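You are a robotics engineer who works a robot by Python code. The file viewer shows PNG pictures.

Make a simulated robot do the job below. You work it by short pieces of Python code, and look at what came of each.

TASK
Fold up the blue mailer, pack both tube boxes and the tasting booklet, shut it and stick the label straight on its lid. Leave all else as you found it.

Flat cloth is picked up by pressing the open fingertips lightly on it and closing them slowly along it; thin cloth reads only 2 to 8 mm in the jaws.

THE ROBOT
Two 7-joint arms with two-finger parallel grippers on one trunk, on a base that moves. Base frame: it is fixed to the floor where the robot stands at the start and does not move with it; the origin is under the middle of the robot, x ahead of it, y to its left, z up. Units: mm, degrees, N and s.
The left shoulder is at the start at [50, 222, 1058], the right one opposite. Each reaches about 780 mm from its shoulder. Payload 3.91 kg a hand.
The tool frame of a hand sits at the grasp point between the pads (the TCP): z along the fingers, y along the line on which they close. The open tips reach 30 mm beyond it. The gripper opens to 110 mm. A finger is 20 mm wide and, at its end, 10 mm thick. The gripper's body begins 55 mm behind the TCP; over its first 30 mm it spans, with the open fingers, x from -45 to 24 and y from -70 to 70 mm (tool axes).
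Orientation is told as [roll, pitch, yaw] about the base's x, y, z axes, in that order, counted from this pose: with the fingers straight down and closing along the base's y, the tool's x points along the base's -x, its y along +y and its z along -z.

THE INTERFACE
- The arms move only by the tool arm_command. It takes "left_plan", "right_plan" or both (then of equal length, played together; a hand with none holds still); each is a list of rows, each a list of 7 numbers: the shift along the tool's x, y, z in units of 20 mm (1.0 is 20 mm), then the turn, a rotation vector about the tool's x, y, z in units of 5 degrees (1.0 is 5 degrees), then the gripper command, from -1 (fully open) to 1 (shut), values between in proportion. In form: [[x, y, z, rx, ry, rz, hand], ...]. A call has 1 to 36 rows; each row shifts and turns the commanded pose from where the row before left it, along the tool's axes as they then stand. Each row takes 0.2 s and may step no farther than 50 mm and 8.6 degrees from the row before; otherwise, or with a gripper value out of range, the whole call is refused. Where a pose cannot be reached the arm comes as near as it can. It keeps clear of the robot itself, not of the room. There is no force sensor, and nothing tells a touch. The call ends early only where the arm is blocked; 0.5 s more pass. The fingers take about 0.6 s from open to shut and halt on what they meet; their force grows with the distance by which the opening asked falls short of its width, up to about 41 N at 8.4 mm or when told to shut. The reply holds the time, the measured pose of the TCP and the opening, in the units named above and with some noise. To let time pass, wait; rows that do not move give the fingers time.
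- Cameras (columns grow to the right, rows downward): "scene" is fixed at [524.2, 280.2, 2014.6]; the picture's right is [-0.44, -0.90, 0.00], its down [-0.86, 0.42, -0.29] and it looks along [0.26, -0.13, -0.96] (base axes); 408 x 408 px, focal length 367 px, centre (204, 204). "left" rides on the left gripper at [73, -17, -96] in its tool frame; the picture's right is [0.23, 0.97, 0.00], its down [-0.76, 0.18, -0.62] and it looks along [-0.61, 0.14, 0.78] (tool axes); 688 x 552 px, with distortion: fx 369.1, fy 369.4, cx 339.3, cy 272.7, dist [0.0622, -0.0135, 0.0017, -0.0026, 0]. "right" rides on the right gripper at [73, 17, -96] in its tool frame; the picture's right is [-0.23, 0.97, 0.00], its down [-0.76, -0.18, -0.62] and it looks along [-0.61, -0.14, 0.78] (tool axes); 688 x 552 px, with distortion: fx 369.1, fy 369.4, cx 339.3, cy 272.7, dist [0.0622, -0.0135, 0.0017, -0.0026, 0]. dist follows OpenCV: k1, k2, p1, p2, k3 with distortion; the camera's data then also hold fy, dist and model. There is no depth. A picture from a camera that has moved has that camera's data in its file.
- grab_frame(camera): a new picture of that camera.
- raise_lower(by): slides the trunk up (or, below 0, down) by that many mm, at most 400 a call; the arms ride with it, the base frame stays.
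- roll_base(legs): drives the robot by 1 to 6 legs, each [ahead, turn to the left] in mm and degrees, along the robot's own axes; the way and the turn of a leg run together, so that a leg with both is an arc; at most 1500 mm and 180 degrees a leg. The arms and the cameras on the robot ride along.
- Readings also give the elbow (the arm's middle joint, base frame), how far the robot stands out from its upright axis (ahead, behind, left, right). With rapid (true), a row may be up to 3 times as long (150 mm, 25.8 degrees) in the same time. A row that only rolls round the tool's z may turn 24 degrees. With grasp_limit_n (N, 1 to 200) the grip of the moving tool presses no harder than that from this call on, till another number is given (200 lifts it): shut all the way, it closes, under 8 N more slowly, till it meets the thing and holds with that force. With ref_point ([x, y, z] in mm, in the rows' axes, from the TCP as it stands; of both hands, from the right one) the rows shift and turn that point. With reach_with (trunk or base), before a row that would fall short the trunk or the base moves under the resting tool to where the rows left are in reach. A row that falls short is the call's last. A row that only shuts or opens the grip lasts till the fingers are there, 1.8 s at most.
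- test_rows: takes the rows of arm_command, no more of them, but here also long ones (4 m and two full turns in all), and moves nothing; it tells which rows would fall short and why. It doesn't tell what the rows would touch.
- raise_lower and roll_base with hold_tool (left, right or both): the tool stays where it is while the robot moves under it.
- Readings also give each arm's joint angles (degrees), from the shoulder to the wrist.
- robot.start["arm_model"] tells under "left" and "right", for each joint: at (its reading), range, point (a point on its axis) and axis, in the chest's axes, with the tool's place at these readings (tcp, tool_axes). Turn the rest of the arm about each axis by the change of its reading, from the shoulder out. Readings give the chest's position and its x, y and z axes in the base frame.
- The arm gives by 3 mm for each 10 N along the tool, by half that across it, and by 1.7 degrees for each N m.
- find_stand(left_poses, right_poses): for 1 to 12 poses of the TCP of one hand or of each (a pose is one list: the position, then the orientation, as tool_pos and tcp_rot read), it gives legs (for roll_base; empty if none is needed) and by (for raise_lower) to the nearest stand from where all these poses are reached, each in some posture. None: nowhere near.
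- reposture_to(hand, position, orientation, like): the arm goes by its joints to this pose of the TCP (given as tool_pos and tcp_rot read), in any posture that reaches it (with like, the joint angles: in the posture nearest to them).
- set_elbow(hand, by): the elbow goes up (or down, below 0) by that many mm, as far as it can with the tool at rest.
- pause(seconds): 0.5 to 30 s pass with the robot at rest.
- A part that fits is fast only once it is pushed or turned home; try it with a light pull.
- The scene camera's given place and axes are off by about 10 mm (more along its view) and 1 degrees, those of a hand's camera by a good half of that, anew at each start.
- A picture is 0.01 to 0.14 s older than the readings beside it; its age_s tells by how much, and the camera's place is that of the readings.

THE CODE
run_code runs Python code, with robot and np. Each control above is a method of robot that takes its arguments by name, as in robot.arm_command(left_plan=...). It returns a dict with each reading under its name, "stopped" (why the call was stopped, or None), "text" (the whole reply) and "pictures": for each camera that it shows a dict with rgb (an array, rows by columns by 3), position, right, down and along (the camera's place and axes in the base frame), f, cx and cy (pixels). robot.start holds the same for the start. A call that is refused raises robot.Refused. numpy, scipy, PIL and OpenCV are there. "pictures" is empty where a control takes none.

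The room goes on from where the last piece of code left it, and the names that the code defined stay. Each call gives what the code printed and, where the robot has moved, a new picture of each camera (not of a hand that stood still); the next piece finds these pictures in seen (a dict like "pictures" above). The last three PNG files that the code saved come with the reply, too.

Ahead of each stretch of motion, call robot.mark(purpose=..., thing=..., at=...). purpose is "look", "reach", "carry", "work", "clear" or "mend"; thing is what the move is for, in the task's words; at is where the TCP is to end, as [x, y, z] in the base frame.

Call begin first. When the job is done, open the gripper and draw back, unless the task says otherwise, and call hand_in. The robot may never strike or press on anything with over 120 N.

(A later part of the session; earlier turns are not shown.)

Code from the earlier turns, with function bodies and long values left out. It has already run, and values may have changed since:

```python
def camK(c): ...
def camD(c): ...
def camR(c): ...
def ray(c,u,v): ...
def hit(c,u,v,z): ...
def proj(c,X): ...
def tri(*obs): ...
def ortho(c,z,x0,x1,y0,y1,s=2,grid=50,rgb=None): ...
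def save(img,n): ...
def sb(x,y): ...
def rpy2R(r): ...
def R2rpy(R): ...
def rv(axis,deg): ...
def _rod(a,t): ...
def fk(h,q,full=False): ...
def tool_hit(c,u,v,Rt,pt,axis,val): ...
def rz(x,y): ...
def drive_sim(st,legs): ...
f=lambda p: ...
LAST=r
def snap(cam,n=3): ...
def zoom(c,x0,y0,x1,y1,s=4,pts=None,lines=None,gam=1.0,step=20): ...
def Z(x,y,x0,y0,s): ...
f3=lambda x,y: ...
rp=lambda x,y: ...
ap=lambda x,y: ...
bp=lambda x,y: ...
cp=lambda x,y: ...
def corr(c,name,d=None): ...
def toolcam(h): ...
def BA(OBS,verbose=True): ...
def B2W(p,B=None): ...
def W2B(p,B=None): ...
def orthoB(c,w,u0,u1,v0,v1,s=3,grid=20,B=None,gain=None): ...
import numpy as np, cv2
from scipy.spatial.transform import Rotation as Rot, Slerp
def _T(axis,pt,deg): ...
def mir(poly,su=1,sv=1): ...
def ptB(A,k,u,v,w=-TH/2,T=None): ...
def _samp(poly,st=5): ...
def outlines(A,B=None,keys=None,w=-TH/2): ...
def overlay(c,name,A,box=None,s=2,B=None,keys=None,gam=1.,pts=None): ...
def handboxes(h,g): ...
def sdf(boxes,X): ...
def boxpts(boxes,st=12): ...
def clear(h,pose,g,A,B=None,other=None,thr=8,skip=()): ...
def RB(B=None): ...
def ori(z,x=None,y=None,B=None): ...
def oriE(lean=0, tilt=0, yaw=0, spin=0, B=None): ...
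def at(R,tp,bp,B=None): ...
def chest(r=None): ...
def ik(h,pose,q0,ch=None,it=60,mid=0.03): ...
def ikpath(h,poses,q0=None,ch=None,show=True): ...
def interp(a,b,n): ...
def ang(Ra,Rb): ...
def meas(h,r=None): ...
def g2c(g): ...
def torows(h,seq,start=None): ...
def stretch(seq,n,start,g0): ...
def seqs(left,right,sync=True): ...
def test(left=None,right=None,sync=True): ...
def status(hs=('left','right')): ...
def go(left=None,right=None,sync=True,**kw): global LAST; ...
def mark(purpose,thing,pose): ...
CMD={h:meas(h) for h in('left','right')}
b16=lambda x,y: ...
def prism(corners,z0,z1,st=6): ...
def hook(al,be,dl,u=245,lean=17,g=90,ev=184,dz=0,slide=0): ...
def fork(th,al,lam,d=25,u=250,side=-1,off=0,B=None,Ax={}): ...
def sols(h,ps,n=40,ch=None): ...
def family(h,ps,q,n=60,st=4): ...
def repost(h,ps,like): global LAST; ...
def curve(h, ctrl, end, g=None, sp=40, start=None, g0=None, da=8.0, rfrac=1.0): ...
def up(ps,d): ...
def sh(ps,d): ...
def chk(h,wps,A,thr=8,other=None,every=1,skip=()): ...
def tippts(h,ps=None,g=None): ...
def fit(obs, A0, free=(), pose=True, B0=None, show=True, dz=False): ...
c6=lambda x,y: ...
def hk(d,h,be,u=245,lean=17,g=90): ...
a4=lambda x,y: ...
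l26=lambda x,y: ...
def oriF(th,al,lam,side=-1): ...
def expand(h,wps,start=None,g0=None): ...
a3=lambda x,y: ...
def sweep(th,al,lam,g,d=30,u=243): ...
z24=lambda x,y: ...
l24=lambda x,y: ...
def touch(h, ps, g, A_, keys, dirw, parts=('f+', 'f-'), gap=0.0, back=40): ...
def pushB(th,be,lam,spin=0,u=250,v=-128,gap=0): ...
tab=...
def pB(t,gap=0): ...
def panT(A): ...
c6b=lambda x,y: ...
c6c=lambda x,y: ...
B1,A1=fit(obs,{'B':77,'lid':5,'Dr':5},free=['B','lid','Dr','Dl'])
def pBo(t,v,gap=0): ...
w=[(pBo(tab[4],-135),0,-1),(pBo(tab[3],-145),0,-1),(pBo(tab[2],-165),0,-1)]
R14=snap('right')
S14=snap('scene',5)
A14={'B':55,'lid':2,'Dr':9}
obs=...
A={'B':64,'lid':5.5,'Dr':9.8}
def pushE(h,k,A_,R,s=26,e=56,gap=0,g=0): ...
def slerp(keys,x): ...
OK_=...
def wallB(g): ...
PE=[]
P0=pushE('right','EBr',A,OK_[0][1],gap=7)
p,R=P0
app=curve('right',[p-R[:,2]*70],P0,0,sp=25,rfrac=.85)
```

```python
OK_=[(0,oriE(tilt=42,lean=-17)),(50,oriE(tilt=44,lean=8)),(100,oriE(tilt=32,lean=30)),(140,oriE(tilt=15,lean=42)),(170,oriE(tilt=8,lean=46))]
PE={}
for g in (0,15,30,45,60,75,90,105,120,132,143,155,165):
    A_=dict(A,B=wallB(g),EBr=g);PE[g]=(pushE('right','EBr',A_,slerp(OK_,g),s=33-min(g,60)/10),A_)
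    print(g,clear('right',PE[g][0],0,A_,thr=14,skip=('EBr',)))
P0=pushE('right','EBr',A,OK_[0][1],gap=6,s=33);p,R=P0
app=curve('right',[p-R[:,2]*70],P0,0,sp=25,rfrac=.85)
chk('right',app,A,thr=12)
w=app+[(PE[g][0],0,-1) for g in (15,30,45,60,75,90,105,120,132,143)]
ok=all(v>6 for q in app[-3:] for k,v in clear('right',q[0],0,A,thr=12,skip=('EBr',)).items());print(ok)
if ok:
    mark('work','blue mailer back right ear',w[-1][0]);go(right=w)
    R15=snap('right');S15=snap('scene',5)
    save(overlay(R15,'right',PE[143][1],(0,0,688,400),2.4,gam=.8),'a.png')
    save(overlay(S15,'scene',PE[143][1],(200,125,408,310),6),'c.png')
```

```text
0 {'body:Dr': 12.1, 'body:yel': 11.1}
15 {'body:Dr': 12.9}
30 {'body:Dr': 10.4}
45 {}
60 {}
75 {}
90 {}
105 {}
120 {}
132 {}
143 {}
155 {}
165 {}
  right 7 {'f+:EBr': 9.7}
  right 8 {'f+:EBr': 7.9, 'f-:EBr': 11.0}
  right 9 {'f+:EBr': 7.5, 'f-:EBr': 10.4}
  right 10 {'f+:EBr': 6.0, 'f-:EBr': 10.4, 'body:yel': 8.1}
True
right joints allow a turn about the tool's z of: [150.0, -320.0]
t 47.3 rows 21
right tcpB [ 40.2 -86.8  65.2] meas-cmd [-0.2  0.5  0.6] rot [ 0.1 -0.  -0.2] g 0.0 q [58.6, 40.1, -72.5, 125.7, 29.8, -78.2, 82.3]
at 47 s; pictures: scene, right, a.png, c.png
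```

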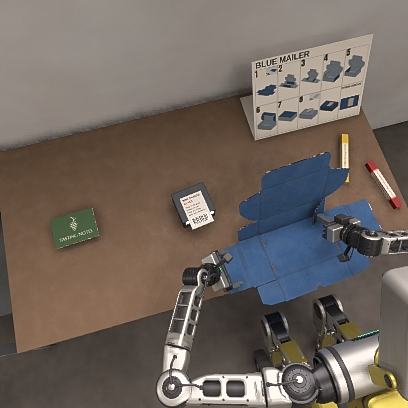

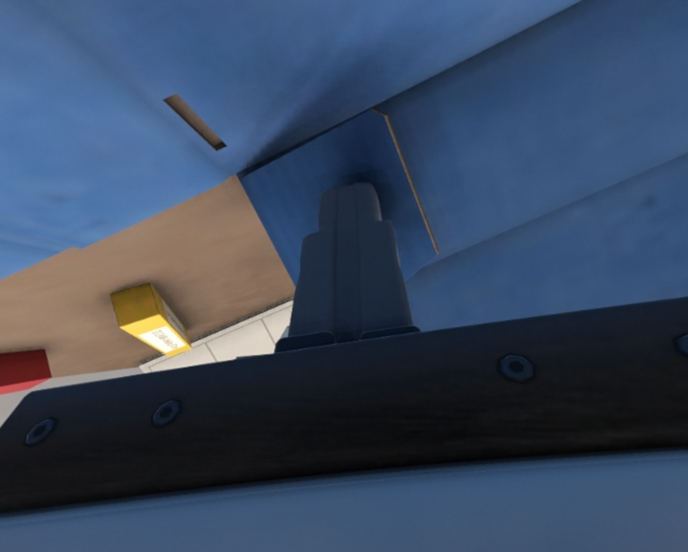

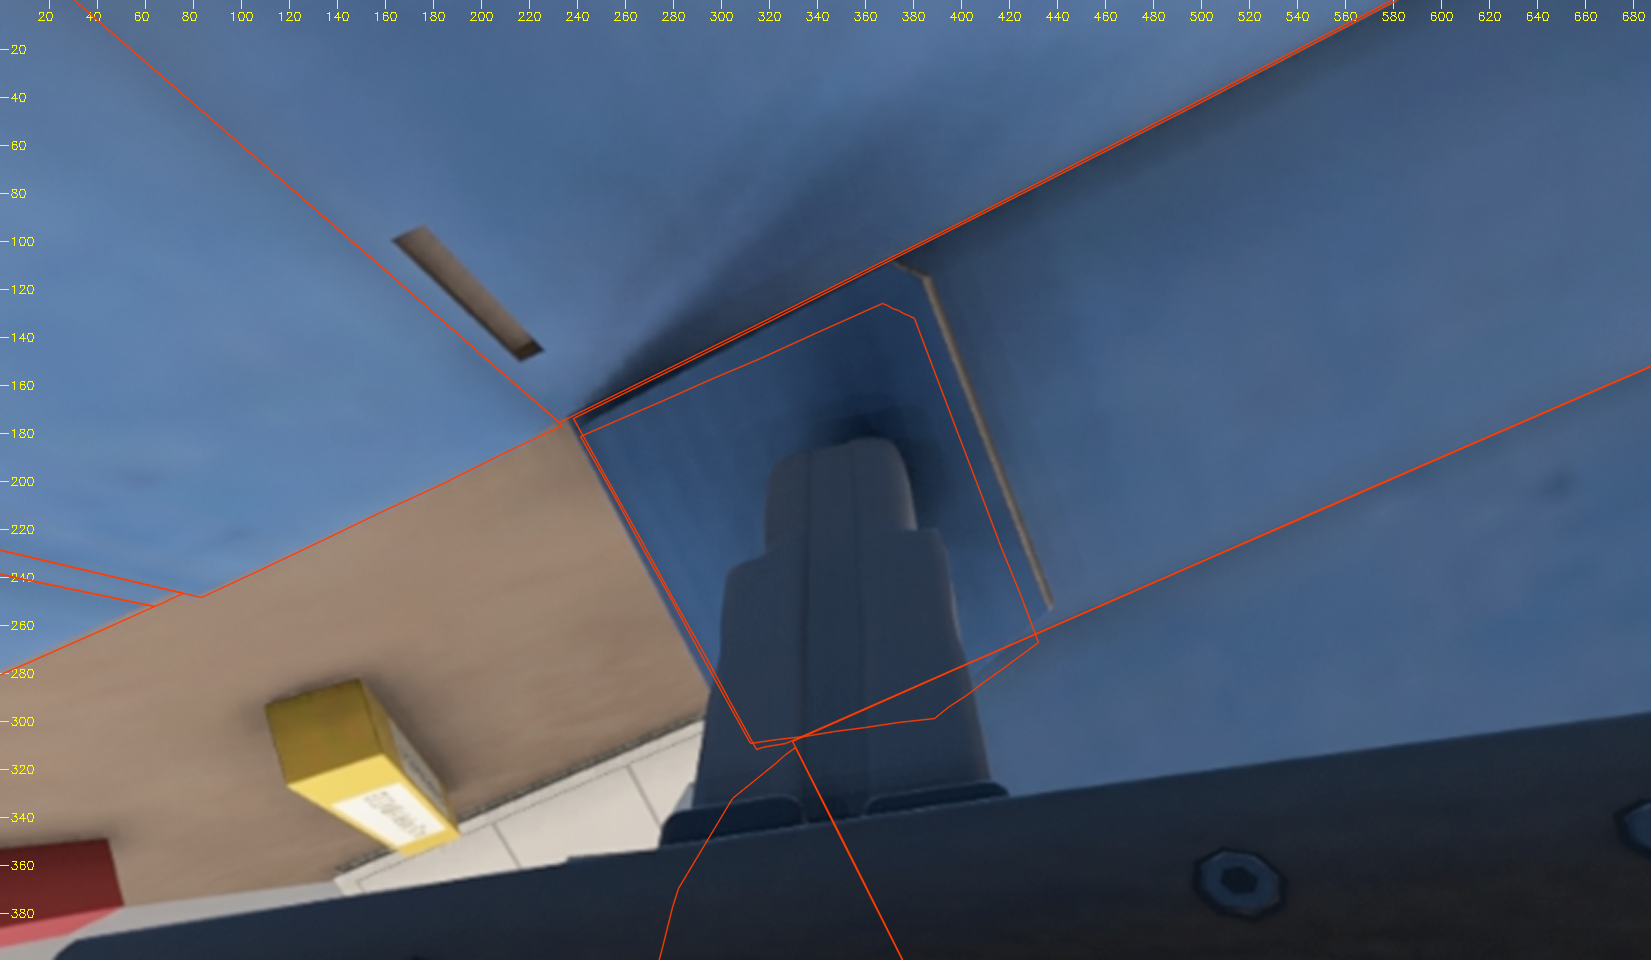

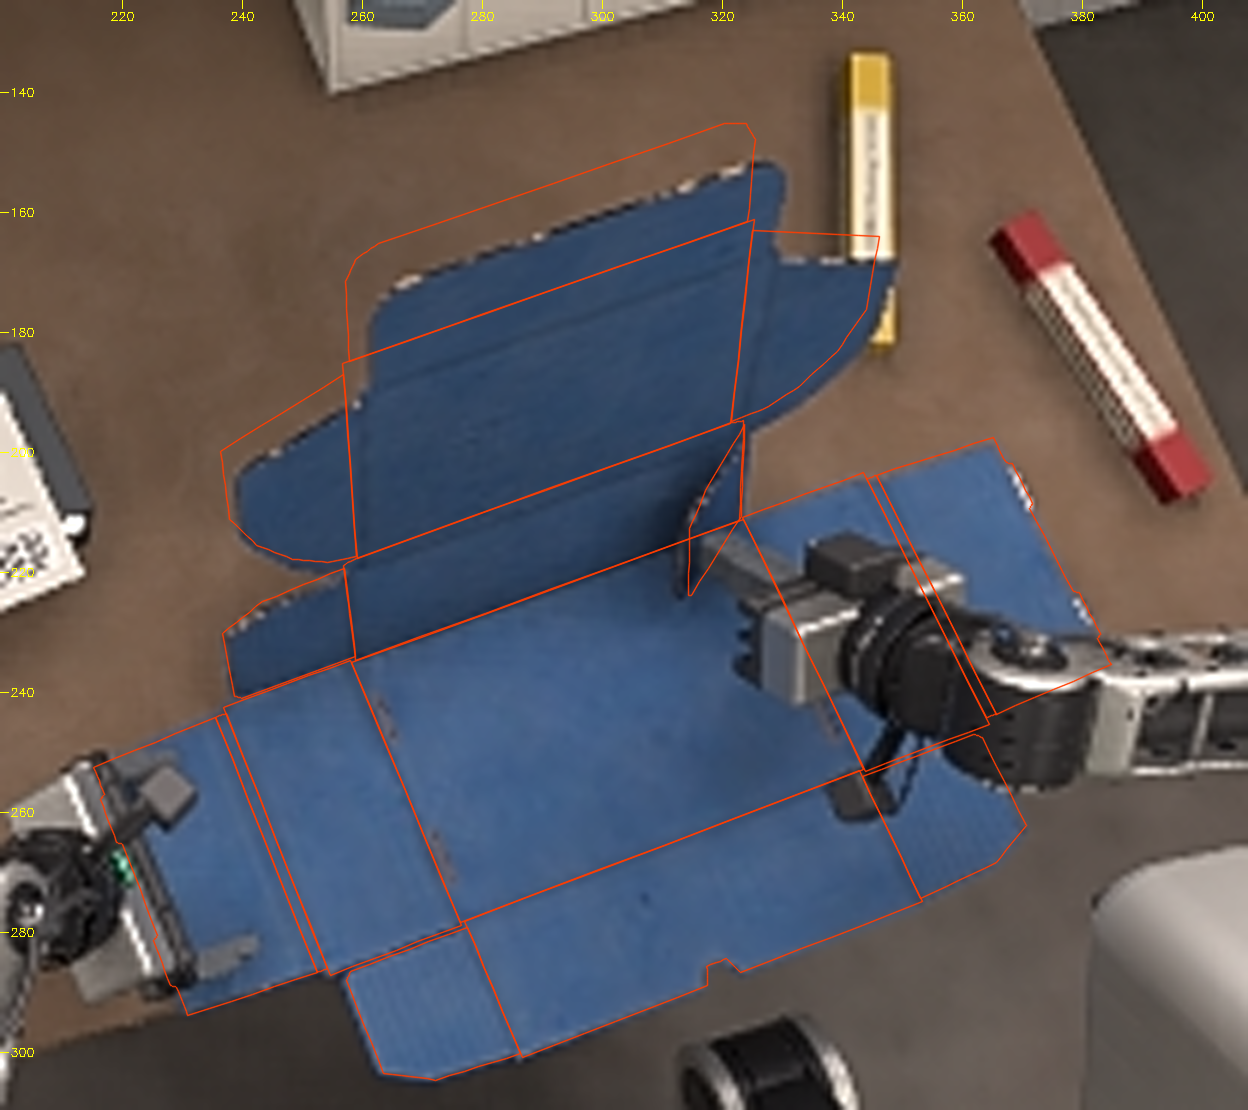

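```python
w=[]
for g in (160,170,177):
    A_=dict(A,B=64,EBr=g);w.append((pushE('right','EBr',A_,slerp(OK_,g),s=27,e=54),0,-1))
w.append((w[-1][0],0,-1))
mark('work','blue mailer back right ear',w[-1][0]);go(right=w)
R16=snap('right');S16=snap('scene',5)
save(overlay(R16,'right',A_,(100,0,600,360),3,gam=.7),'a.png')
save(overlay(S16,'scene',A_,(200,125,408,310),6),'c.png')
```

```text
right joints allow a turn about the tool's z of: [150.0, -310.0]
t 49.0 rows 4
right tcpB [ 62.9 -72.1  48.4] meas-cmd [-0.1 -0.3  1. ] rot [ 0.2 -0.2  0.1] g 0.0 q [59.9, 33.5, -77.9, 118.8, 21.9, -80.3, 81.7]
at 49 s; pictures: scene, right, a.png, c.png
```

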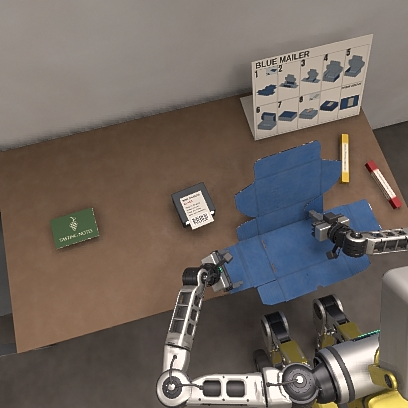

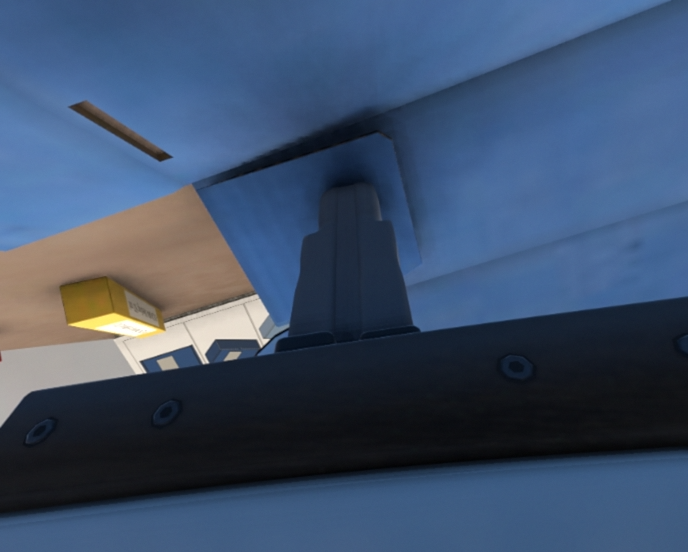

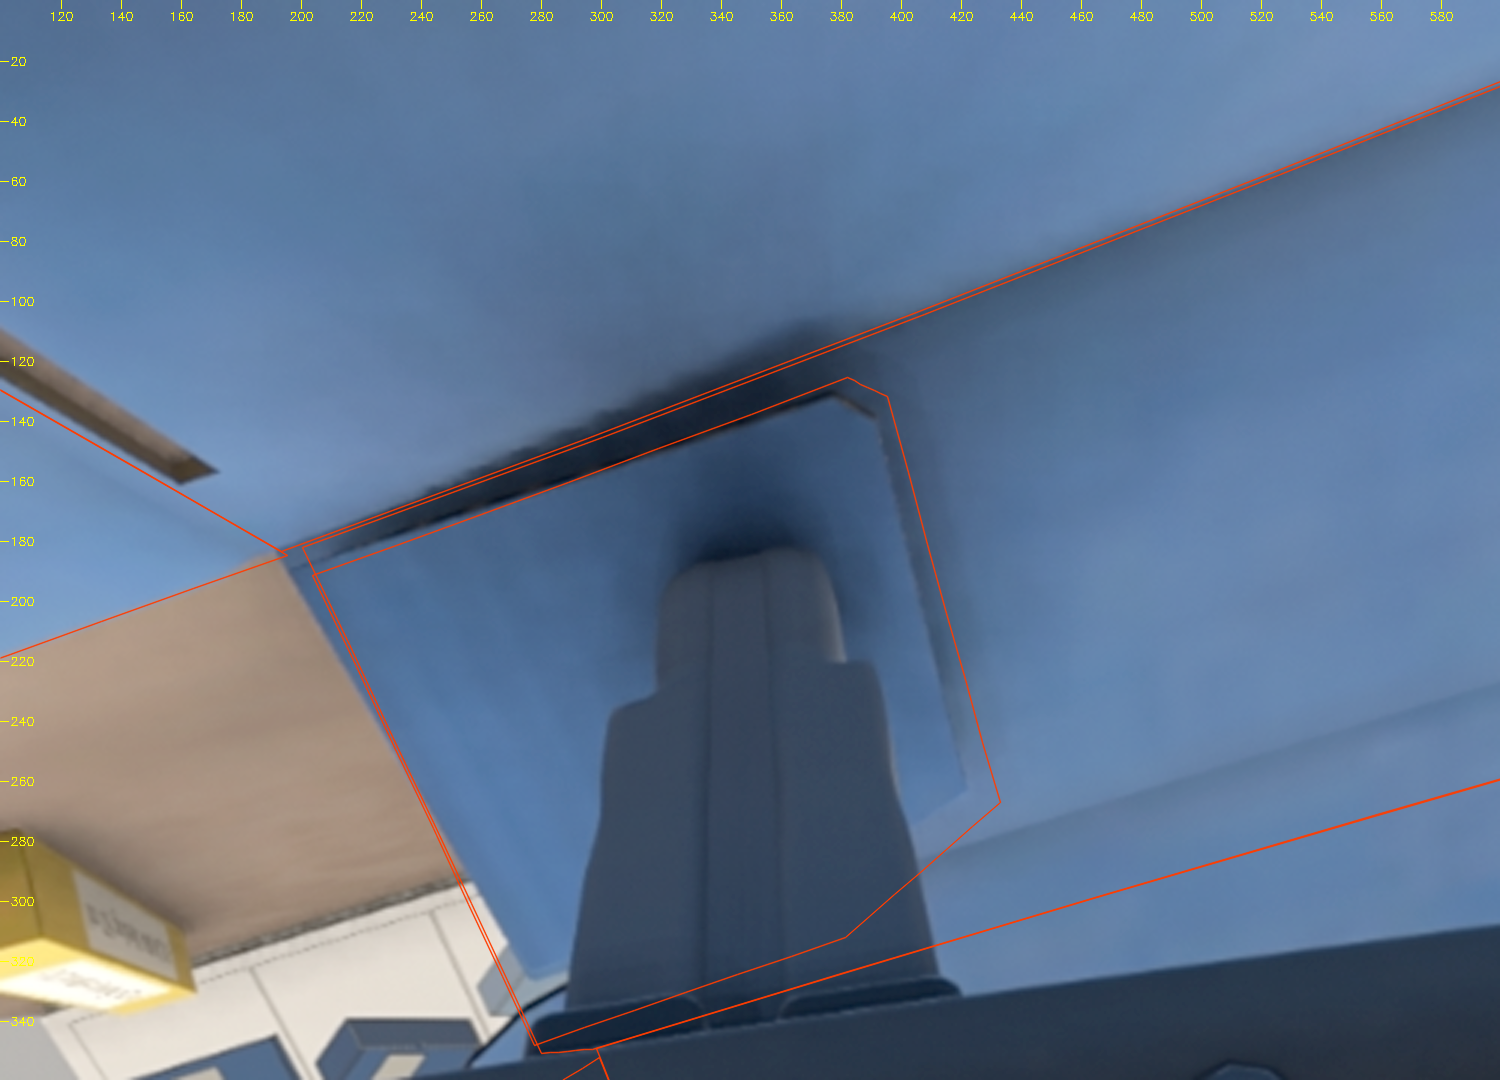

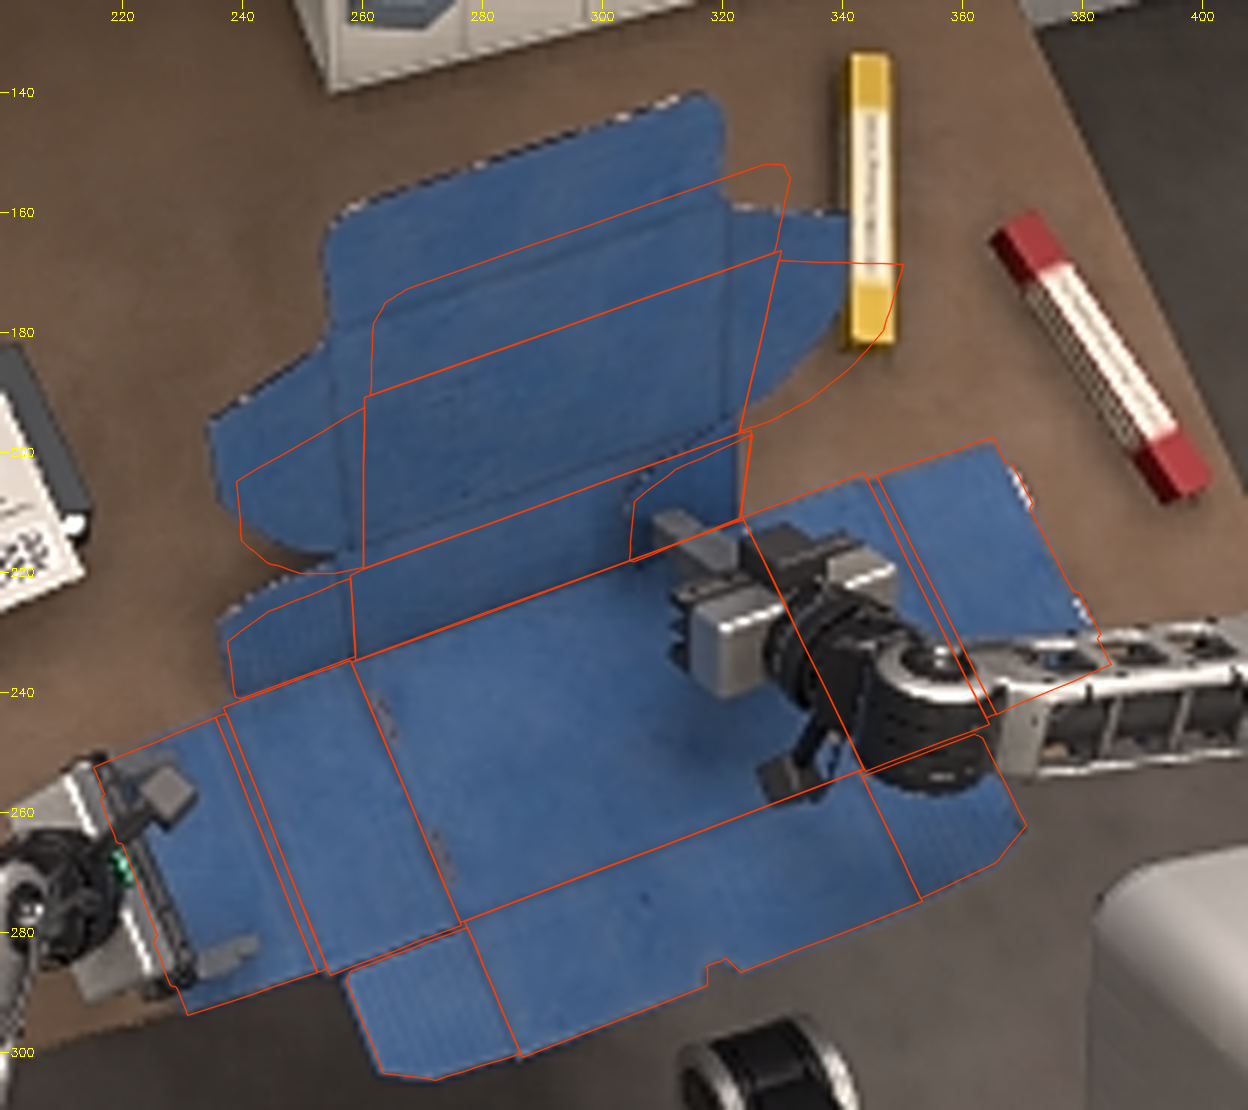

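```python
a3=lambda x,y:Z(x,y,100,0,3)
obs=[('right',R16,'EBr',82.5,-193.5,a3(833,396),-2),('right',R16,'EBr',86,-197.3,a3(877,418),-2),('right',R16,'EBr',139.1,-197.2,a3(968,790),-2),('scene',S16,'Dl',280.6,183.2,c6(207,427)),('scene',S16,'EBl',139.1,197.2,c6(215,622)),('scene',S16,'lid',311,-111,c6(724,199)),('scene',S16,'lid',311,111,c6(328,340))]
_,A16=fit(obs,dict(A,B=52,EBr=162),free=['B','lid','EBr'],pose=False)
A=dict(A,EBr=80)
def forkE(k,A_,lam,s,e,off=0,sx=1):
    # fork an ear: fingers in its plane, lam from 'along the ear toward its hinge' (0) to 'down the wall' (90)
    su=1 if k[1]=='B' else -1;sv=1 if k[2]=='l' else -1;T=panT(A_)[k];la=np.radians(lam)
    z=T[:3,:3]@np.array([-su*np.sin(la),-sv*np.cos(la),0]);x=T[:3,:3]@np.array([su*np.cos(la),-sv*np.sin(la),0])*sx
    return at(ori(z,x=x),(0,0,30),(T@[su*(79+s),sv*(122.6+e),-1+off,1])[:3])
fp=[]
for F,lam,s,e,gam in[(0,35,44,20,0),(20,37,43,21,0),(40,40,41,22,0),(60,44,39,24,0),(80,48,38,26,0),(100,52,37,28,0),(120,55,36,30,0),(140,58,35,32,0),(150,60,35,33,0),(120,68,34,40,0),(95,78,33,47,5),(80,88,32,52,30),(72,90,32,54,60),(70,90,32,54,90),(70,90,32,54,120),(70,90,32,54,160)]:
    A_=dict(A,F=F,EFr=gam);fp.append((forkE('EFr',A_,lam,s,e),A_));print(F,gam,clear('right',fp[-1][0],5,A_,thr=14,skip=('EFr',)))
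p,R=fp[0][0];pre=(p-R[:,2]*60,R)
ikpath('right',[CMD['right'],pre]+[q[0] for q in fp[::2]]+[fp[-1][0]])
```

```text
box [ 593.78 -116.36  782.     -4.91] shift in box frame [0. 0. 0.] {'B': 50.1, 'lid': 7.5, 'Dr': 9.8, 'EBr': 173.3} res [6.2 4.9 4.6 0.2 1.1 0.5 0.8]
0 0 {'f+:F': 13.5, 'f-:F': 13.5}
20 0 {}
40 0 {}
60 0 {}
80 0 {}
100 0 {}
120 0 {}
140 0 {'f+:Or': 10.3, 'f+:table': 12.2, 'body:Ir': 7.7, 'body:table': 9.4, 'cam:EBr': 1.5, 'cam:Dr': 2.1}
150 0 {'f+:Or': 5.4, 'f+:table': 7.0, 'body:Or': 0.7, 'body:Sr': -1.1, 'body:Ir': -5.8, 'body:table': -7.0, 'cam:B': 2.8, 'cam:EBr': -6.3, 'cam:Dr': -9.5}
120 0 {}
95 5 {}
80 30 {}
72 60 {}
70 90 {}
70 120 {}
70 160 {'f+:F': -0.3}
0 [ 60.  34. -78. 119.  22. -80.  82.] 0.0 elbow [-155. -366.  151.]
1 [-55.  61.   2. 118.  -5.  45. 125.] 0.0 elbow [-495. -455.  177.]
2 [-35.  63. -17. 120.   0.  33. 121.] 0.0 elbow [-455. -459.  149.]
3 [-32.  94. -15. 138.  43.   8. 133.] 0.0 elbow [-366. -501.  279.]
4 [-39. 146.  -6. 131.  63.  31. 171.] 37.2 elbow [-212. -382.  454.]
5 [-47. 146. -13. 115.  55.  51. 171.] 201.7 elbow [-190. -386.  428.]
6 [-59. 146. -19. 106.  51.  60. 171.] 301.0 elbow [-164. -389.  385.]
7 [-32. 146.  -5. 130.  62.  23. 171.] 145.6 elbow [-234. -380.  473.]
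8 [-46. 146.  36. 134.  78. -44. 125.] 25.1 elbow [-189. -372.  442.]
9 [-65. 146.  61. 133.  73. -67.  70.] 20.6 elbow [-145. -370.  376.]
10 [-65. 146.  63. 136.  70. -69.  40.] 58.7 elbow [-145. -370.  377.]
at 49 s; pictures: none, as the robot has not moved
```

```python
A={'B':63,'lid':6,'Dr':9.8,'EBr':85}
HRg=70;HR=at(oriE(tilt=0,lean=-4),(-10,0,30),(30,-62,0))
print(clear('right',HR,HRg,dict(A,F=150),thr=25),clear('right',HR,HRg,dict(A,F=90),thr=25))
ch=(chest()[0]+[0,0,100],chest()[1])
def dirv(pitch,yaw): # fingers 'pitch' below the horizontal, heading 'yaw' from +u
    return np.array([np.cos(np.radians(pitch))*np.cos(np.radians(yaw)),np.cos(np.radians(pitch))*np.sin(np.radians(yaw)),-np.sin(np.radians(pitch))])
def pushF(F,R,s=60,v=78,gap=0,A0=None):
    A_=dict(A0 or A,F=F);T=panT(A_)['F'];ps=at(R,(0,0,30),(T@[-79-s,v,0,1])[:3])
    return touch('left',ps,0,A_,['F','EFl'],RB()@T[:3,2],gap=gap,back=70),A_
for xh in((0,0,1),(0,0,-1),(0,-1,0),(0,1,0)):
    R=ori(dirv(42,-32),x=xh);print('camera toward',xh,'turn',ang(CMD['left'][1],R).round(0))
    pf=[pushF(F,R) for F in(0,30,60,90,120,140,155)]
    ikpath('left',[up(CMD['left'],100),pf[0][0],pf[3][0],pf[-1][0]],ch=ch)
    for ps,A_ in pf: print('  ',A_['F'],clear('left',ps,0,A_,thr=14,other=(HR,HRg),skip=('F',)))
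```

```text
{'f+:base': 0.3, 'f+:F': 22.7, 'f+:table': 2.0, 'f-:base': 0.3, 'f-:F': 22.7, 'f-:EBr': 15.8, 'f-:Or': 18.3, 'f-:table': 2.0, 'body:EBr': 4.2} {'f+:base': 0.3, 'f+:table': 2.0, 'f-:base': 0.3, 'f-:EBr': 15.8, 'f-:Or': 18.3, 'f-:table': 2.0, 'body:EBr': 4.2}
camera toward (0, 0, 1) turn 56.0
0 [ 63.  78. -80. 107. -64.  57. -68.] 0.0 elbow [-245.  521.  343.]
1 [ -50.  -10.  -11.  129. -163.   39.  -43.] 5.7 elbow [-555.  201.  174.]
2 [ -41.  -22.  -12.  143. -163.   67.  -43.] 49.7 elbow [-513.  137.  157.]
3 [ -23.   -8.  -11.  132. -163.   66.  -26.] 41.9 elbow [-441.  202.   99.]
   0 {}
   30 {}
   60 {}
   90 {}
   120 {}
   140 {}
   155 {}
camera toward (0, 0, -1) turn 140.0
0 [ 63.  78. -80. 107. -64.  57. -68.] 0.0 elbow [-245.  521.  343.]
1 [  37.   47. -114.  142. -163.   78.  -95.] 223.6 elbow [-203.  438.  200.]
2 [  97.   14. -146.  143. -163.   83.  -45.] 66.7 elbow [-46. 283. 395.]
3 [  82.   39. -133.  135. -163.   66.  -75.] 105.4 elbow [-93. 400. 330.]
   0 {}
   30 {}
   60 {}
   90 {}
   120 {}
   140 {}
   155 {}
camera toward (0, -1, 0) turn 45.0
0 [ 63.  78. -80. 107. -64.  57. -68.] 0.0 elbow [-245.  521.  343.]
1 [ -45.   10.  -22.  131. -163.   40.  -76.] 88.7 elbow [-530.  298.  154.]
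2 [ -41.  -22.  -12.  143. -163.   67. -111.] 50.2 elbow [-512.  137.  156.]
3 [ -23.   -8.  -11.  133. -163.   67.  -93.] 42.5 elbow [-441.  205.   98.]
   0 {'f-:EFl': 13.8}
   30 {}
   60 {}
   90 {}
   120 {}
   140 {}
   155 {}
camera toward (0, 1, 0) turn 156.0
0 [ 63.  78. -80. 107. -64.  57. -68.] 0.0 elbow [-245.  521.  343.]
1 [ -51.  -11.  -10.  129. -163.   39.   68.] 0.6 elbow [-556.  194.  176.]
2 [ -41.  -22.  -12.  143. -163.   67.   69.] 49.7 elbow [-513.  137.  157.]
3 [ -23.   -8.  -11.  133. -163.   67.   87.] 42.4 elbow [-442.  202.   99.]
   0 {'f+:EFl': 13.8}
   30 {}
   60 {}
   90 {}
   120 {}
   140 {}
   155 {}
at 49 s; pictures: none, as the robot has not moved
```

```python
HR=at(oriE(tilt=0,lean=-4),(-10,0,30),(30,-52,0))
qm=np.array([60,40,-72,125,30,-78,82.])
def mirR(R):
    M=np.diag([1,-1,1.]);return RB()@M@RB().T@R@M
for name,R in(('under',oriE(lean=45,yaw=-25)),('under-tilt',oriE(lean=42,tilt=-25)),('left',ori(dirv(42,-32),x=(0,1,0))),('right',ori(dirv(42,-32),x=(0,-1,0)))):
    print(name)
    pf=[pushF(F,R) for F in(0,30,60,90,120,140,155)]
    q,e=ik('left',pf[3][0],qm,ch)
    ikpath('left',[pf[3][0],pf[0][0],pf[3][0],pf[-1][0]],q0=q,ch=ch)
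    print([clear('left',ps,0,A_,thr=14,other=(HR,HRg),skip=('F',)) for ps,A_ in pf])
A2=dict(A,F=70)
print('back ear')
ps_=[]
for g in (0,30,60,90,120,143,170):
    A_=dict(A2,EFl=85,EBl=g);ps=pushE('left','EBl',A_,mirR(slerp(OK_,g)),s=30);ps_.append(ps);print(g,clear('left',ps,0,A_,thr=14,skip=('EBl',),other=(HR,HRg)))
ikpath('left',ps_,q0=np.array([68,25,-59,50,112,-90,0.]),ch=ch)
```

```text
under
0 [ 38.  46. -93. 143.  -7. -84.  76.] 9.0 elbow [-189.  429.  202.]
1 [ 21.  44. -97. 129. -29. -73.  82.] 0.0 elbow [-248.  426.  162.]
2 [ 29.  45. -84. 143.  -8. -83.  69.] 9.0 elbow [-215.  430.  183.]
3 [ 33.  45. -79. 132.  -0. -71.  67.] 0.0 elbow [-203.  430.  191.]
[{}, {}, {}, {}, {}, {}, {}]
under-tilt
0 [ 27.  46. -84. 143. -13. -81. 104.] 6.3 elbow [-224.  434.  182.]
1 [ 10.  45. -88. 129. -34. -69. 112.] 0.0 elbow [-285.  432.  155.]
2 [ 19.  45. -76. 143. -13. -79.  98.] 6.3 elbow [-250.  432.  167.]
3 [ 22.  44. -70. 132.  -5. -69.  96.] 0.0 elbow [-235.  429.  171.]
[{}, {}, {}, {}, {}, {}, {}]
left
0 [  49.   50. -105.  143.  -10.  -74.   13.] 11.1 elbow [-173.  446.  239.]
1 [  27.   47. -105.  129.  -33.  -66.   17.] 0.0 elbow [-232.  439.  182.]
2 [ 36.  51. -92. 143. -10. -73.   4.] 11.2 elbow [-207.  453.  214.]
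3 [ 39.  51. -87. 132.  -2. -61.   1.] 0.0 elbow [-196.  449.  219.]
[{'f+:EFl': 13.8}, {}, {}, {}, {}, {}, {}]
right
0 [-14.  34. -41. 143.  -6. -67. 140.] 11.4 elbow [-376.  400.  127.]
1 [-36.  25. -34. 129. -17. -40. 134.] 0.0 elbow [-478.  368.  145.]
2 [-25.  20. -30. 143.  -3. -65. 122.] 11.5 elbow [-436.  342.  113.]
3 [-16.  16. -24. 132.   6. -63. 116.] 0.0 elbow [-395.  319.   94.]
[{'f-:EFl': 13.8}, {}, {}, {}, {}, {}, {}]
back ear
0 {'f+:table': 12.1, 'body:Dl': 9.9, 'body:disp': 2.4, 'body:label': -20.6}
30 {}
60 {}
90 {}
120 {'cam:F': 2.0, 'cam:EFl': 1.2}
143 {'body:EFl': 7.1, 'body:other': 31.5, 'cam:F': -3.7}
170 {'f+:B': 10.2, 'f-:B': 10.7, 'body:EFl': 10.2, 'body:other': 7.2, 'wrist:other': 39.1, 'cam:F': -2.2}
0 [ 58.  32. -63.  45. 109. -89.   1.] 0.0 elbow [-103.  367.  247.]
1 [ 46.  50. -58.  80. 107. -67.  15.] 0.0 elbow [-172.  447.  243.]
2 [ 38.  60. -58. 104.  91. -46.  34.] 0.0 elbow [-214.  482.  256.]
3 [ 36.  59. -60. 119.  51. -44.  69.] 0.0 elbow [-218.  480.  247.]
4 [ 34.  47. -63. 124.  22. -63.  83.] 0.0 elbow [-198.  438.  203.]
5 [ 35.  37. -67. 120.   8. -75.  83.] 0.0 elbow [-180.  396.  179.]
6 [ 37.  31. -70. 113.   2. -78.  81.] 0.0 elbow [-165.  364.  169.]
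at 49 s; pictures: none, as the robot has not moved
```

```python
p,R=CMD['right']
r_=[((p-R[:,2]*25+RB()@np.array([-8,4,0]),R),10,-1)]
r_+=curve('right',[],(B2W((75,-45,100)),HR[1]),HRg,start=r_[0][0],g0=10,sp=25)
print(W2B(r_[0][0][0]));chk('right',r_,dict(A,EBr=110),thr=12)
```

```text
[ 37.05079501 -70.20594167  64.63627573]
  right 0 {'f-:EBr': 5.8}
  right 1 {'f-:EBr': 4.9}
  right 2 {'f-:EBr': 4.8}
  right 3 {'f-:EBr': 4.8}
  right 4 {'f-:EBr': 5.4}
  right 5 {'f-:EBr': 7.0}
  right 6 {'f-:EBr': 9.3}
at 49 s; pictures: none, as the robot has not moved
```

```python
r_=[((p+RB()@np.array([-22,16,12]),R),6,-1),((p+RB()@np.array([-36,32,24]),R),14,-1)]
r_+=curve('right',[],(B2W((35,-40,85)),HR[1]),HRg,start=r_[-1][0],g0=14,sp=25)
chk('right',r_,dict(A,EBr=100),thr=12)
Lup=(B2W((40,300,190)),CMD['left'][1])
l=[(CMD['left'],100,-1)]+curve('left',[up(CMD['left'],70)[0]],Lup,0,sp=30)
mark('clear','blue mailer',r_[-1][0]);go(left=l,right=r_)
def roll(legs,**kw):
    global LAST
    c0=chest();r=robot.roll_base(legs=[[float(a),float(b)] for a,b in legs],**kw);LAST=r
    for h in CMD: CMD[h]=meas(h)
    print('stopped',r['stopped'],'t',r['t'],r['robot x, y, heading'],r['stands out'])
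    return r
mark('reach','blue mailer front wall',HR)
roll([[-70,0]])
R17=snap('right');S17=snap('scene',5);L17=snap('left')
save(overlay(R17,'right',A,(0,0,688,400),2.4,gam=.7),'a.png')
save(overlay(L17,'left',A,(0,0,688,400),2.4,gam=.7),'b.png')
save(overlay(S17,'scene',A,(200,125,408,310),6),'c.png')
```

```text
left joints allow a turn about the tool's z of: [110.0, -230.0]
right joints allow a turn about the tool's z of: [110.0, -230.0]
t 51.9 rows 9
left tcpB [ 39.5 302.1 191. ] meas-cmd [-0.5  2.1  1. ] rot [-0.   0.2  0.3] g 0.0 q [86.0, 75.8, -72.7, 96.8, -56.2, 84.6, -59.5]
right tcpB [ 34.9 -40.9  83.7] meas-cmd [-0.1 -0.9 -1.3] rot [-0.2 -0.2  0.2] g 70.0 q [77.8, 16.5, -73.8, 88.3, 81.2, -103.8, 65.6]
stopped None t 53.2 [126.3, -49.9, -8.3] [501.0, 293.0, 566.0, 353.0]
at 53 s; pictures: scene, right, left, a.png, b.png, c.png
```

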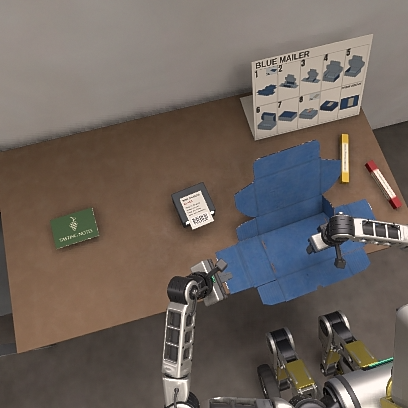

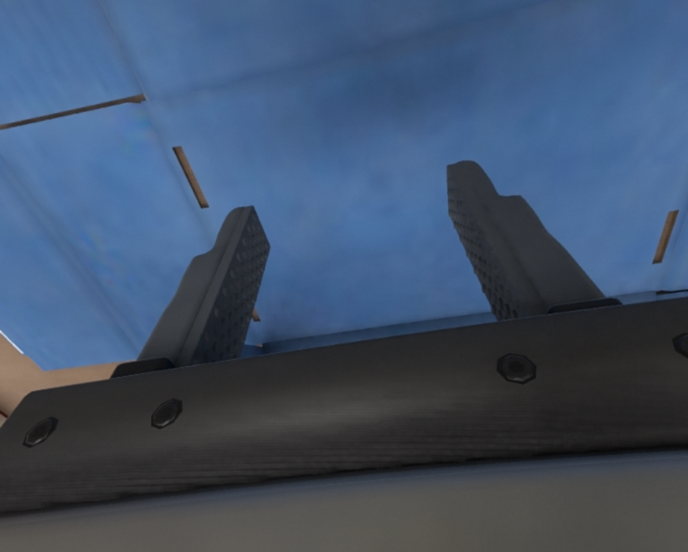

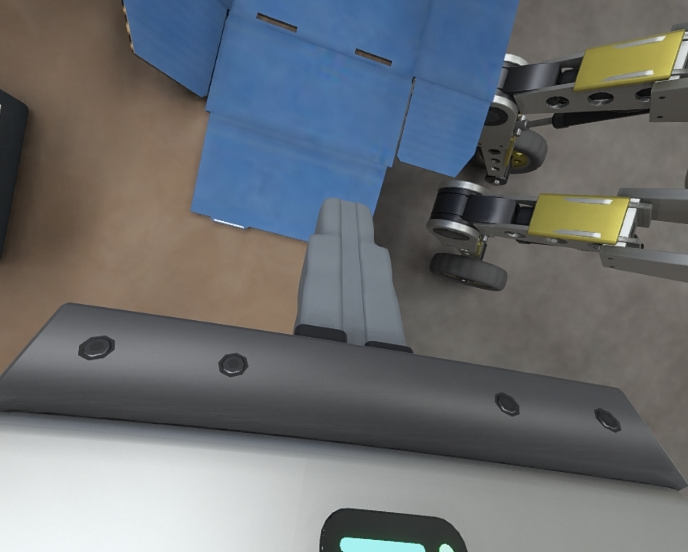

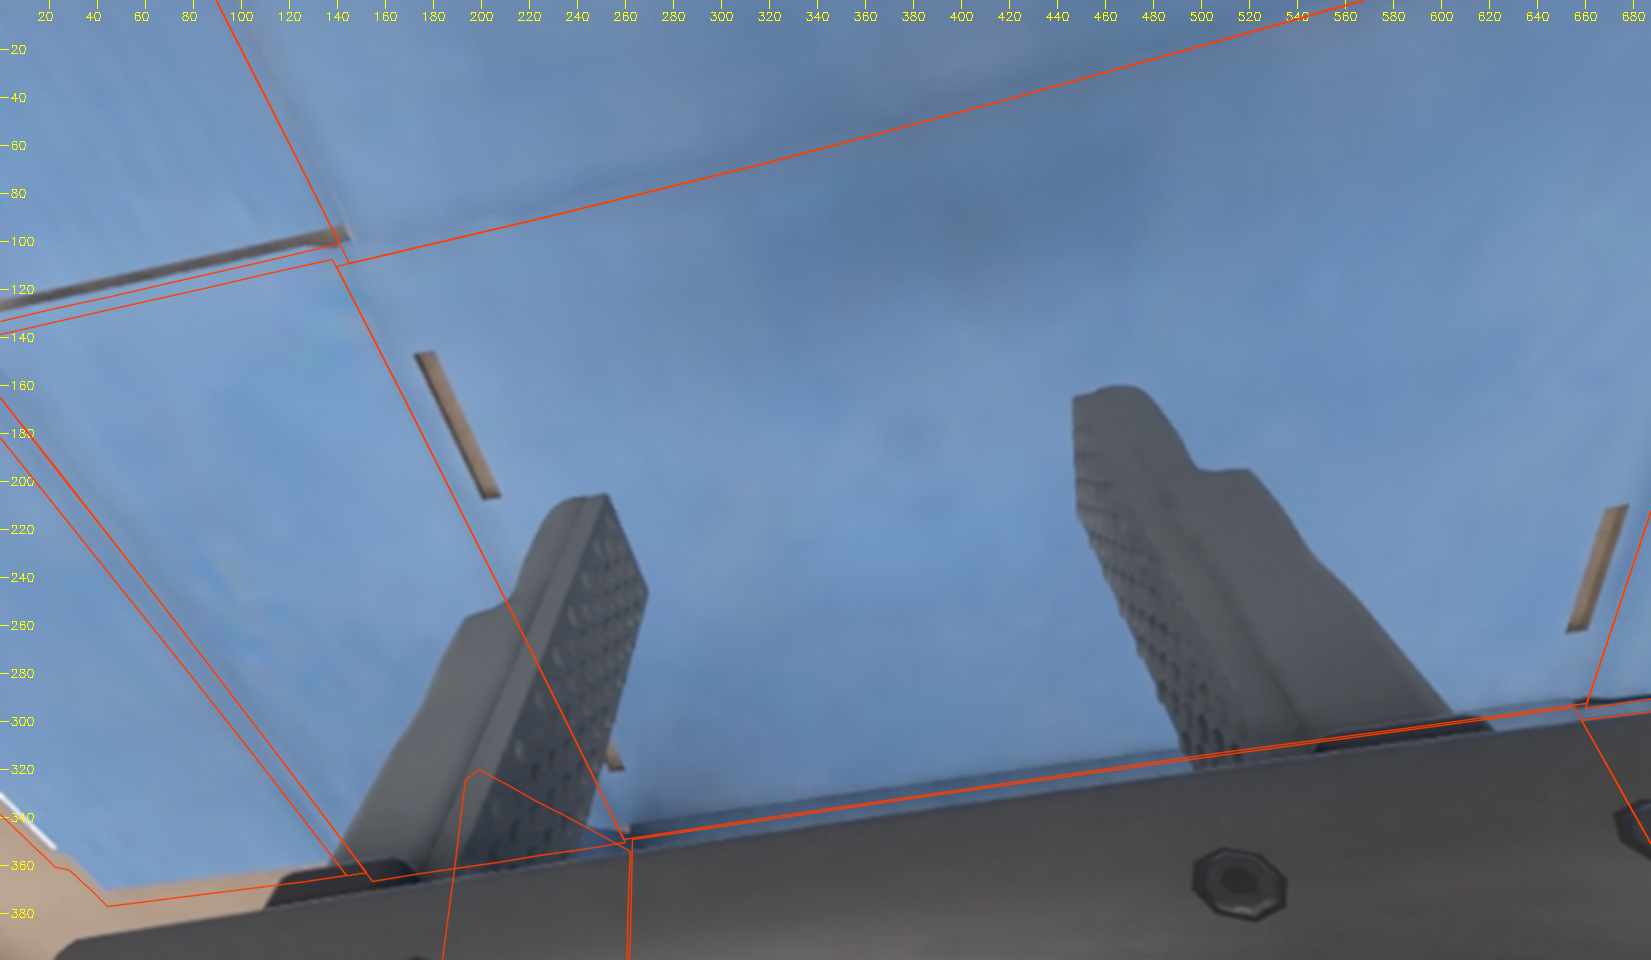

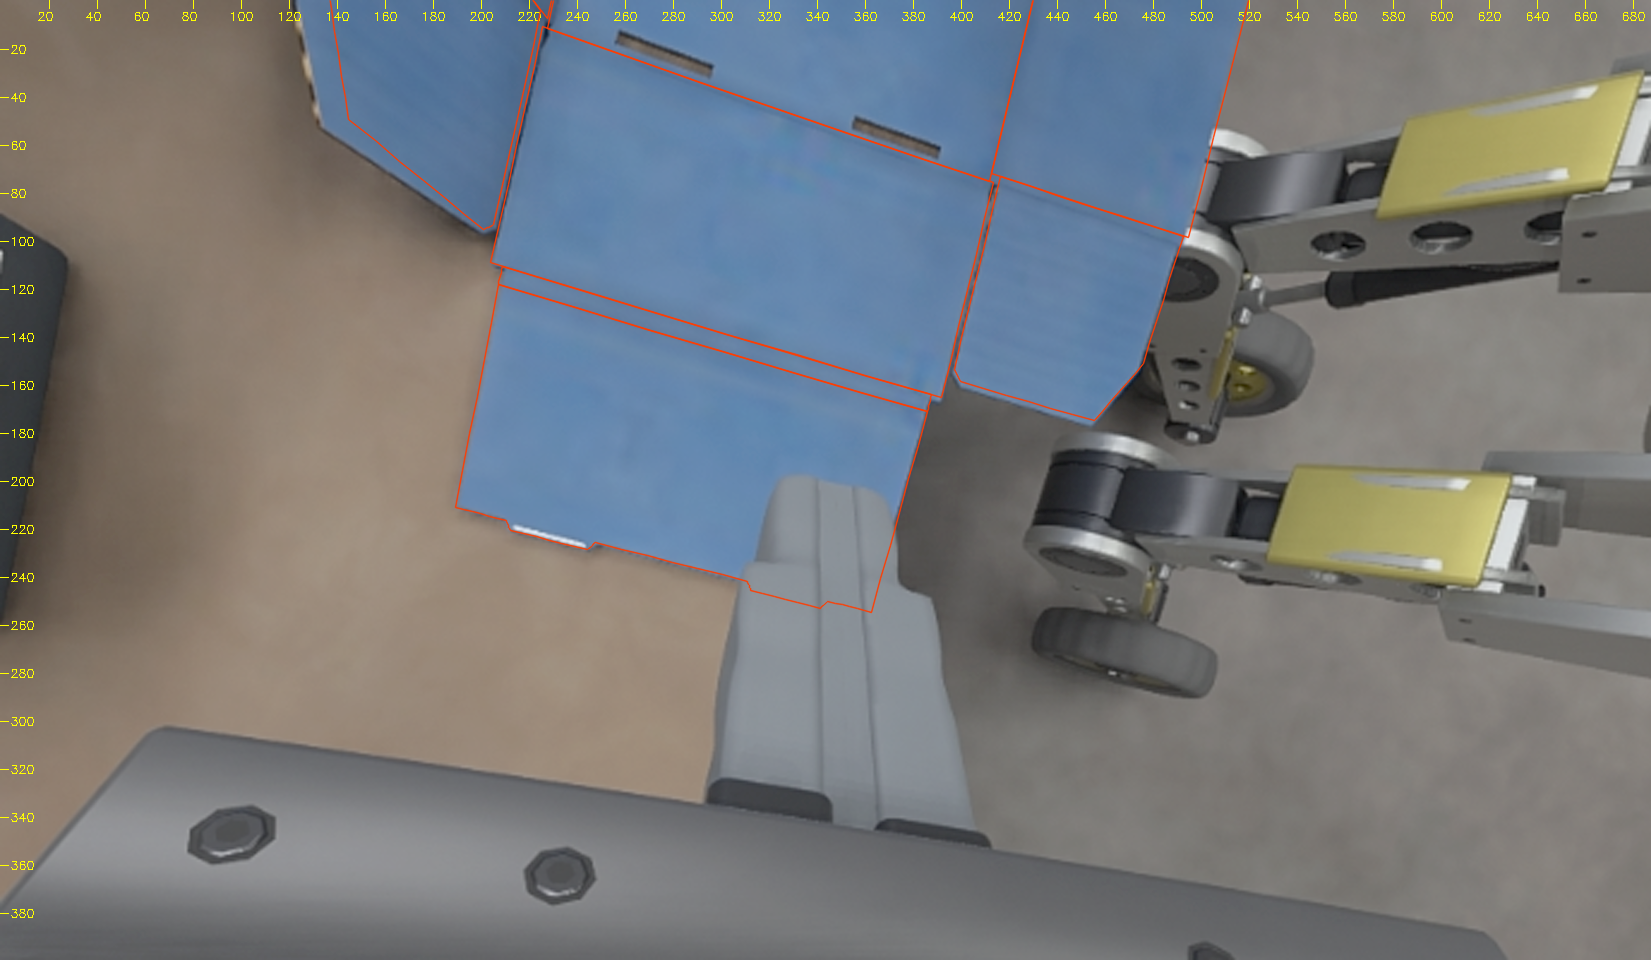

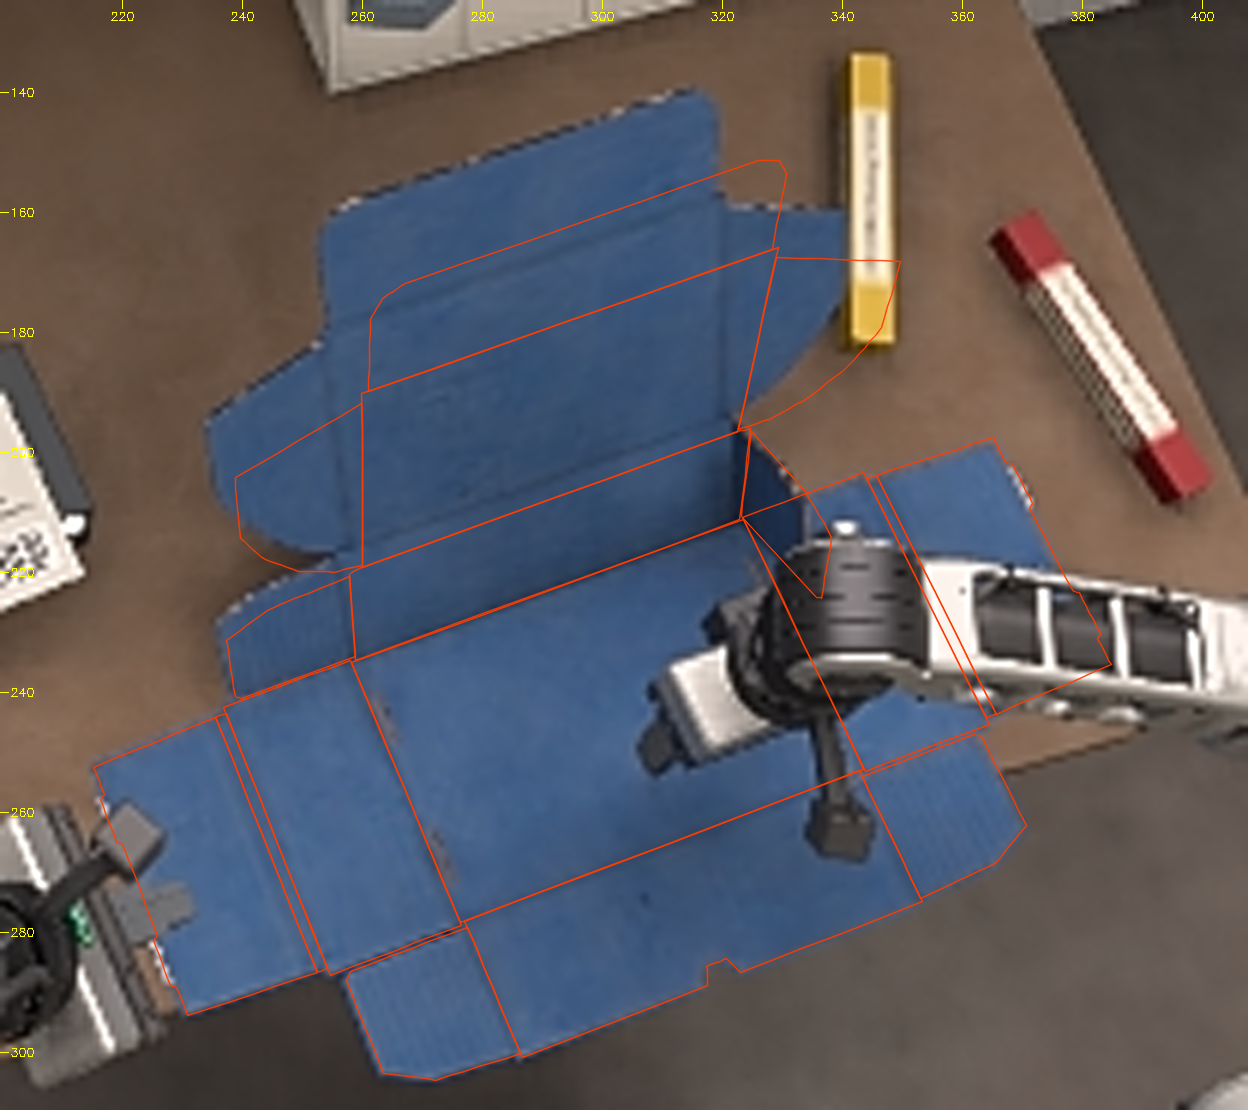

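```python
TC={}
for h,sy in(('left',-1),('right',1)):
    r_=np.array([-sy*0.2272,0.9738,0]);a_=np.array([-0.6078,-sy*0.1418,0.7813]);r_/=np.linalg.norm(r_);a_-=r_*(a_@r_);a_/=np.linalg.norm(a_)
    TC[h]=(np.array([72.7,sy*17.,-95.7]),np.array([r_,np.cross(a_,r_),a_]))
def toolfromcam(h,c):
    U,_,Vt=np.linalg.svd(camR(c));R=(U@Vt).T@TC[h][1];return (np.array(c['position'])-R@TC[h][0],R)
for h,c in(('left',L17),('right',R17)):
    t=toolfromcam(h,c);m=meas(h);q=LAST[h+'_joint angles'];p,R=fk(h,q);cp_,cR=chest()
    print(h,W2B(t[0]).round(1),W2B(m[0]).round(1),W2B(cR@p+cp_).round(1),ang(t[1],m[1]).round(2))
obs=[('left',L17,'EBl',139.1,197.2,z24(319,124)),('left',L17,'Il',73.4,286.6,z24(457,507)),('left',L17,'base',58.4,121.4,z24(614,43)),('left',L17,'base',-58.4,121.4,z24(938,159)),('left',L17,'EFl',-139.1,197.2,z24(1092,425)),
('scene',S17,'Dl',280.6,183.2,c6(204,427)),('scene',S17,'lid',311,-111,c6(721,198)),('scene',S17,'lid',311,111,c6(325,340)),('scene',S17,'EBr',139.1,-197.2,c6(806,497)),('scene',S17,'F',-157.4,-122.8,c6(921,898)),('scene',S17,'Ir',73.4,-286.6,c6(993,440))]
B1,A1=fit(obs,dict(A,B=50),free=['B','lid','EBr'])
obs2=[('right',R17,'base',-58.4,-121.4,z24(413,354)),('right',R17,'base',-25.3,-116.6,z24(502,497)),('right',R17,'base',-25.5,121.2,z24(1630,503))]
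print([W2B(hit(corr(R17,'right'),*z24(*p),782)).round(1) for p in((413,354),(502,497),(1630,503),(1566,633))])
```

```text
left [-29.7 306.6 190.4] [-29.3 306.4 192. ] [-29.6 307.  190.1] 0.06
right [-34.9 -35.7  83.1] [-34.7 -34.7  84.1] [-34.  -35.4  83.6] 0.19
box [ 593.09 -114.89  782.     -4.97] shift in box frame [-0.8  1.4  0. ] {'B': 48.5, 'lid': 9.2, 'Dr': 9.8, 'EBr': 88.2} res [1.5 1.2 0.8 1.6 1.6 0.1 1.  0.8 1.3 1.7 0.4]
[array([ -61.5, -118.6,    0. ]), array([ -29.2, -114.4,    0. ]), array([ 23., 120.,   0.]), array([ 55.3, 115.3,   0. ])]
at 53 s; pictures: none, as the robot has not moved
```

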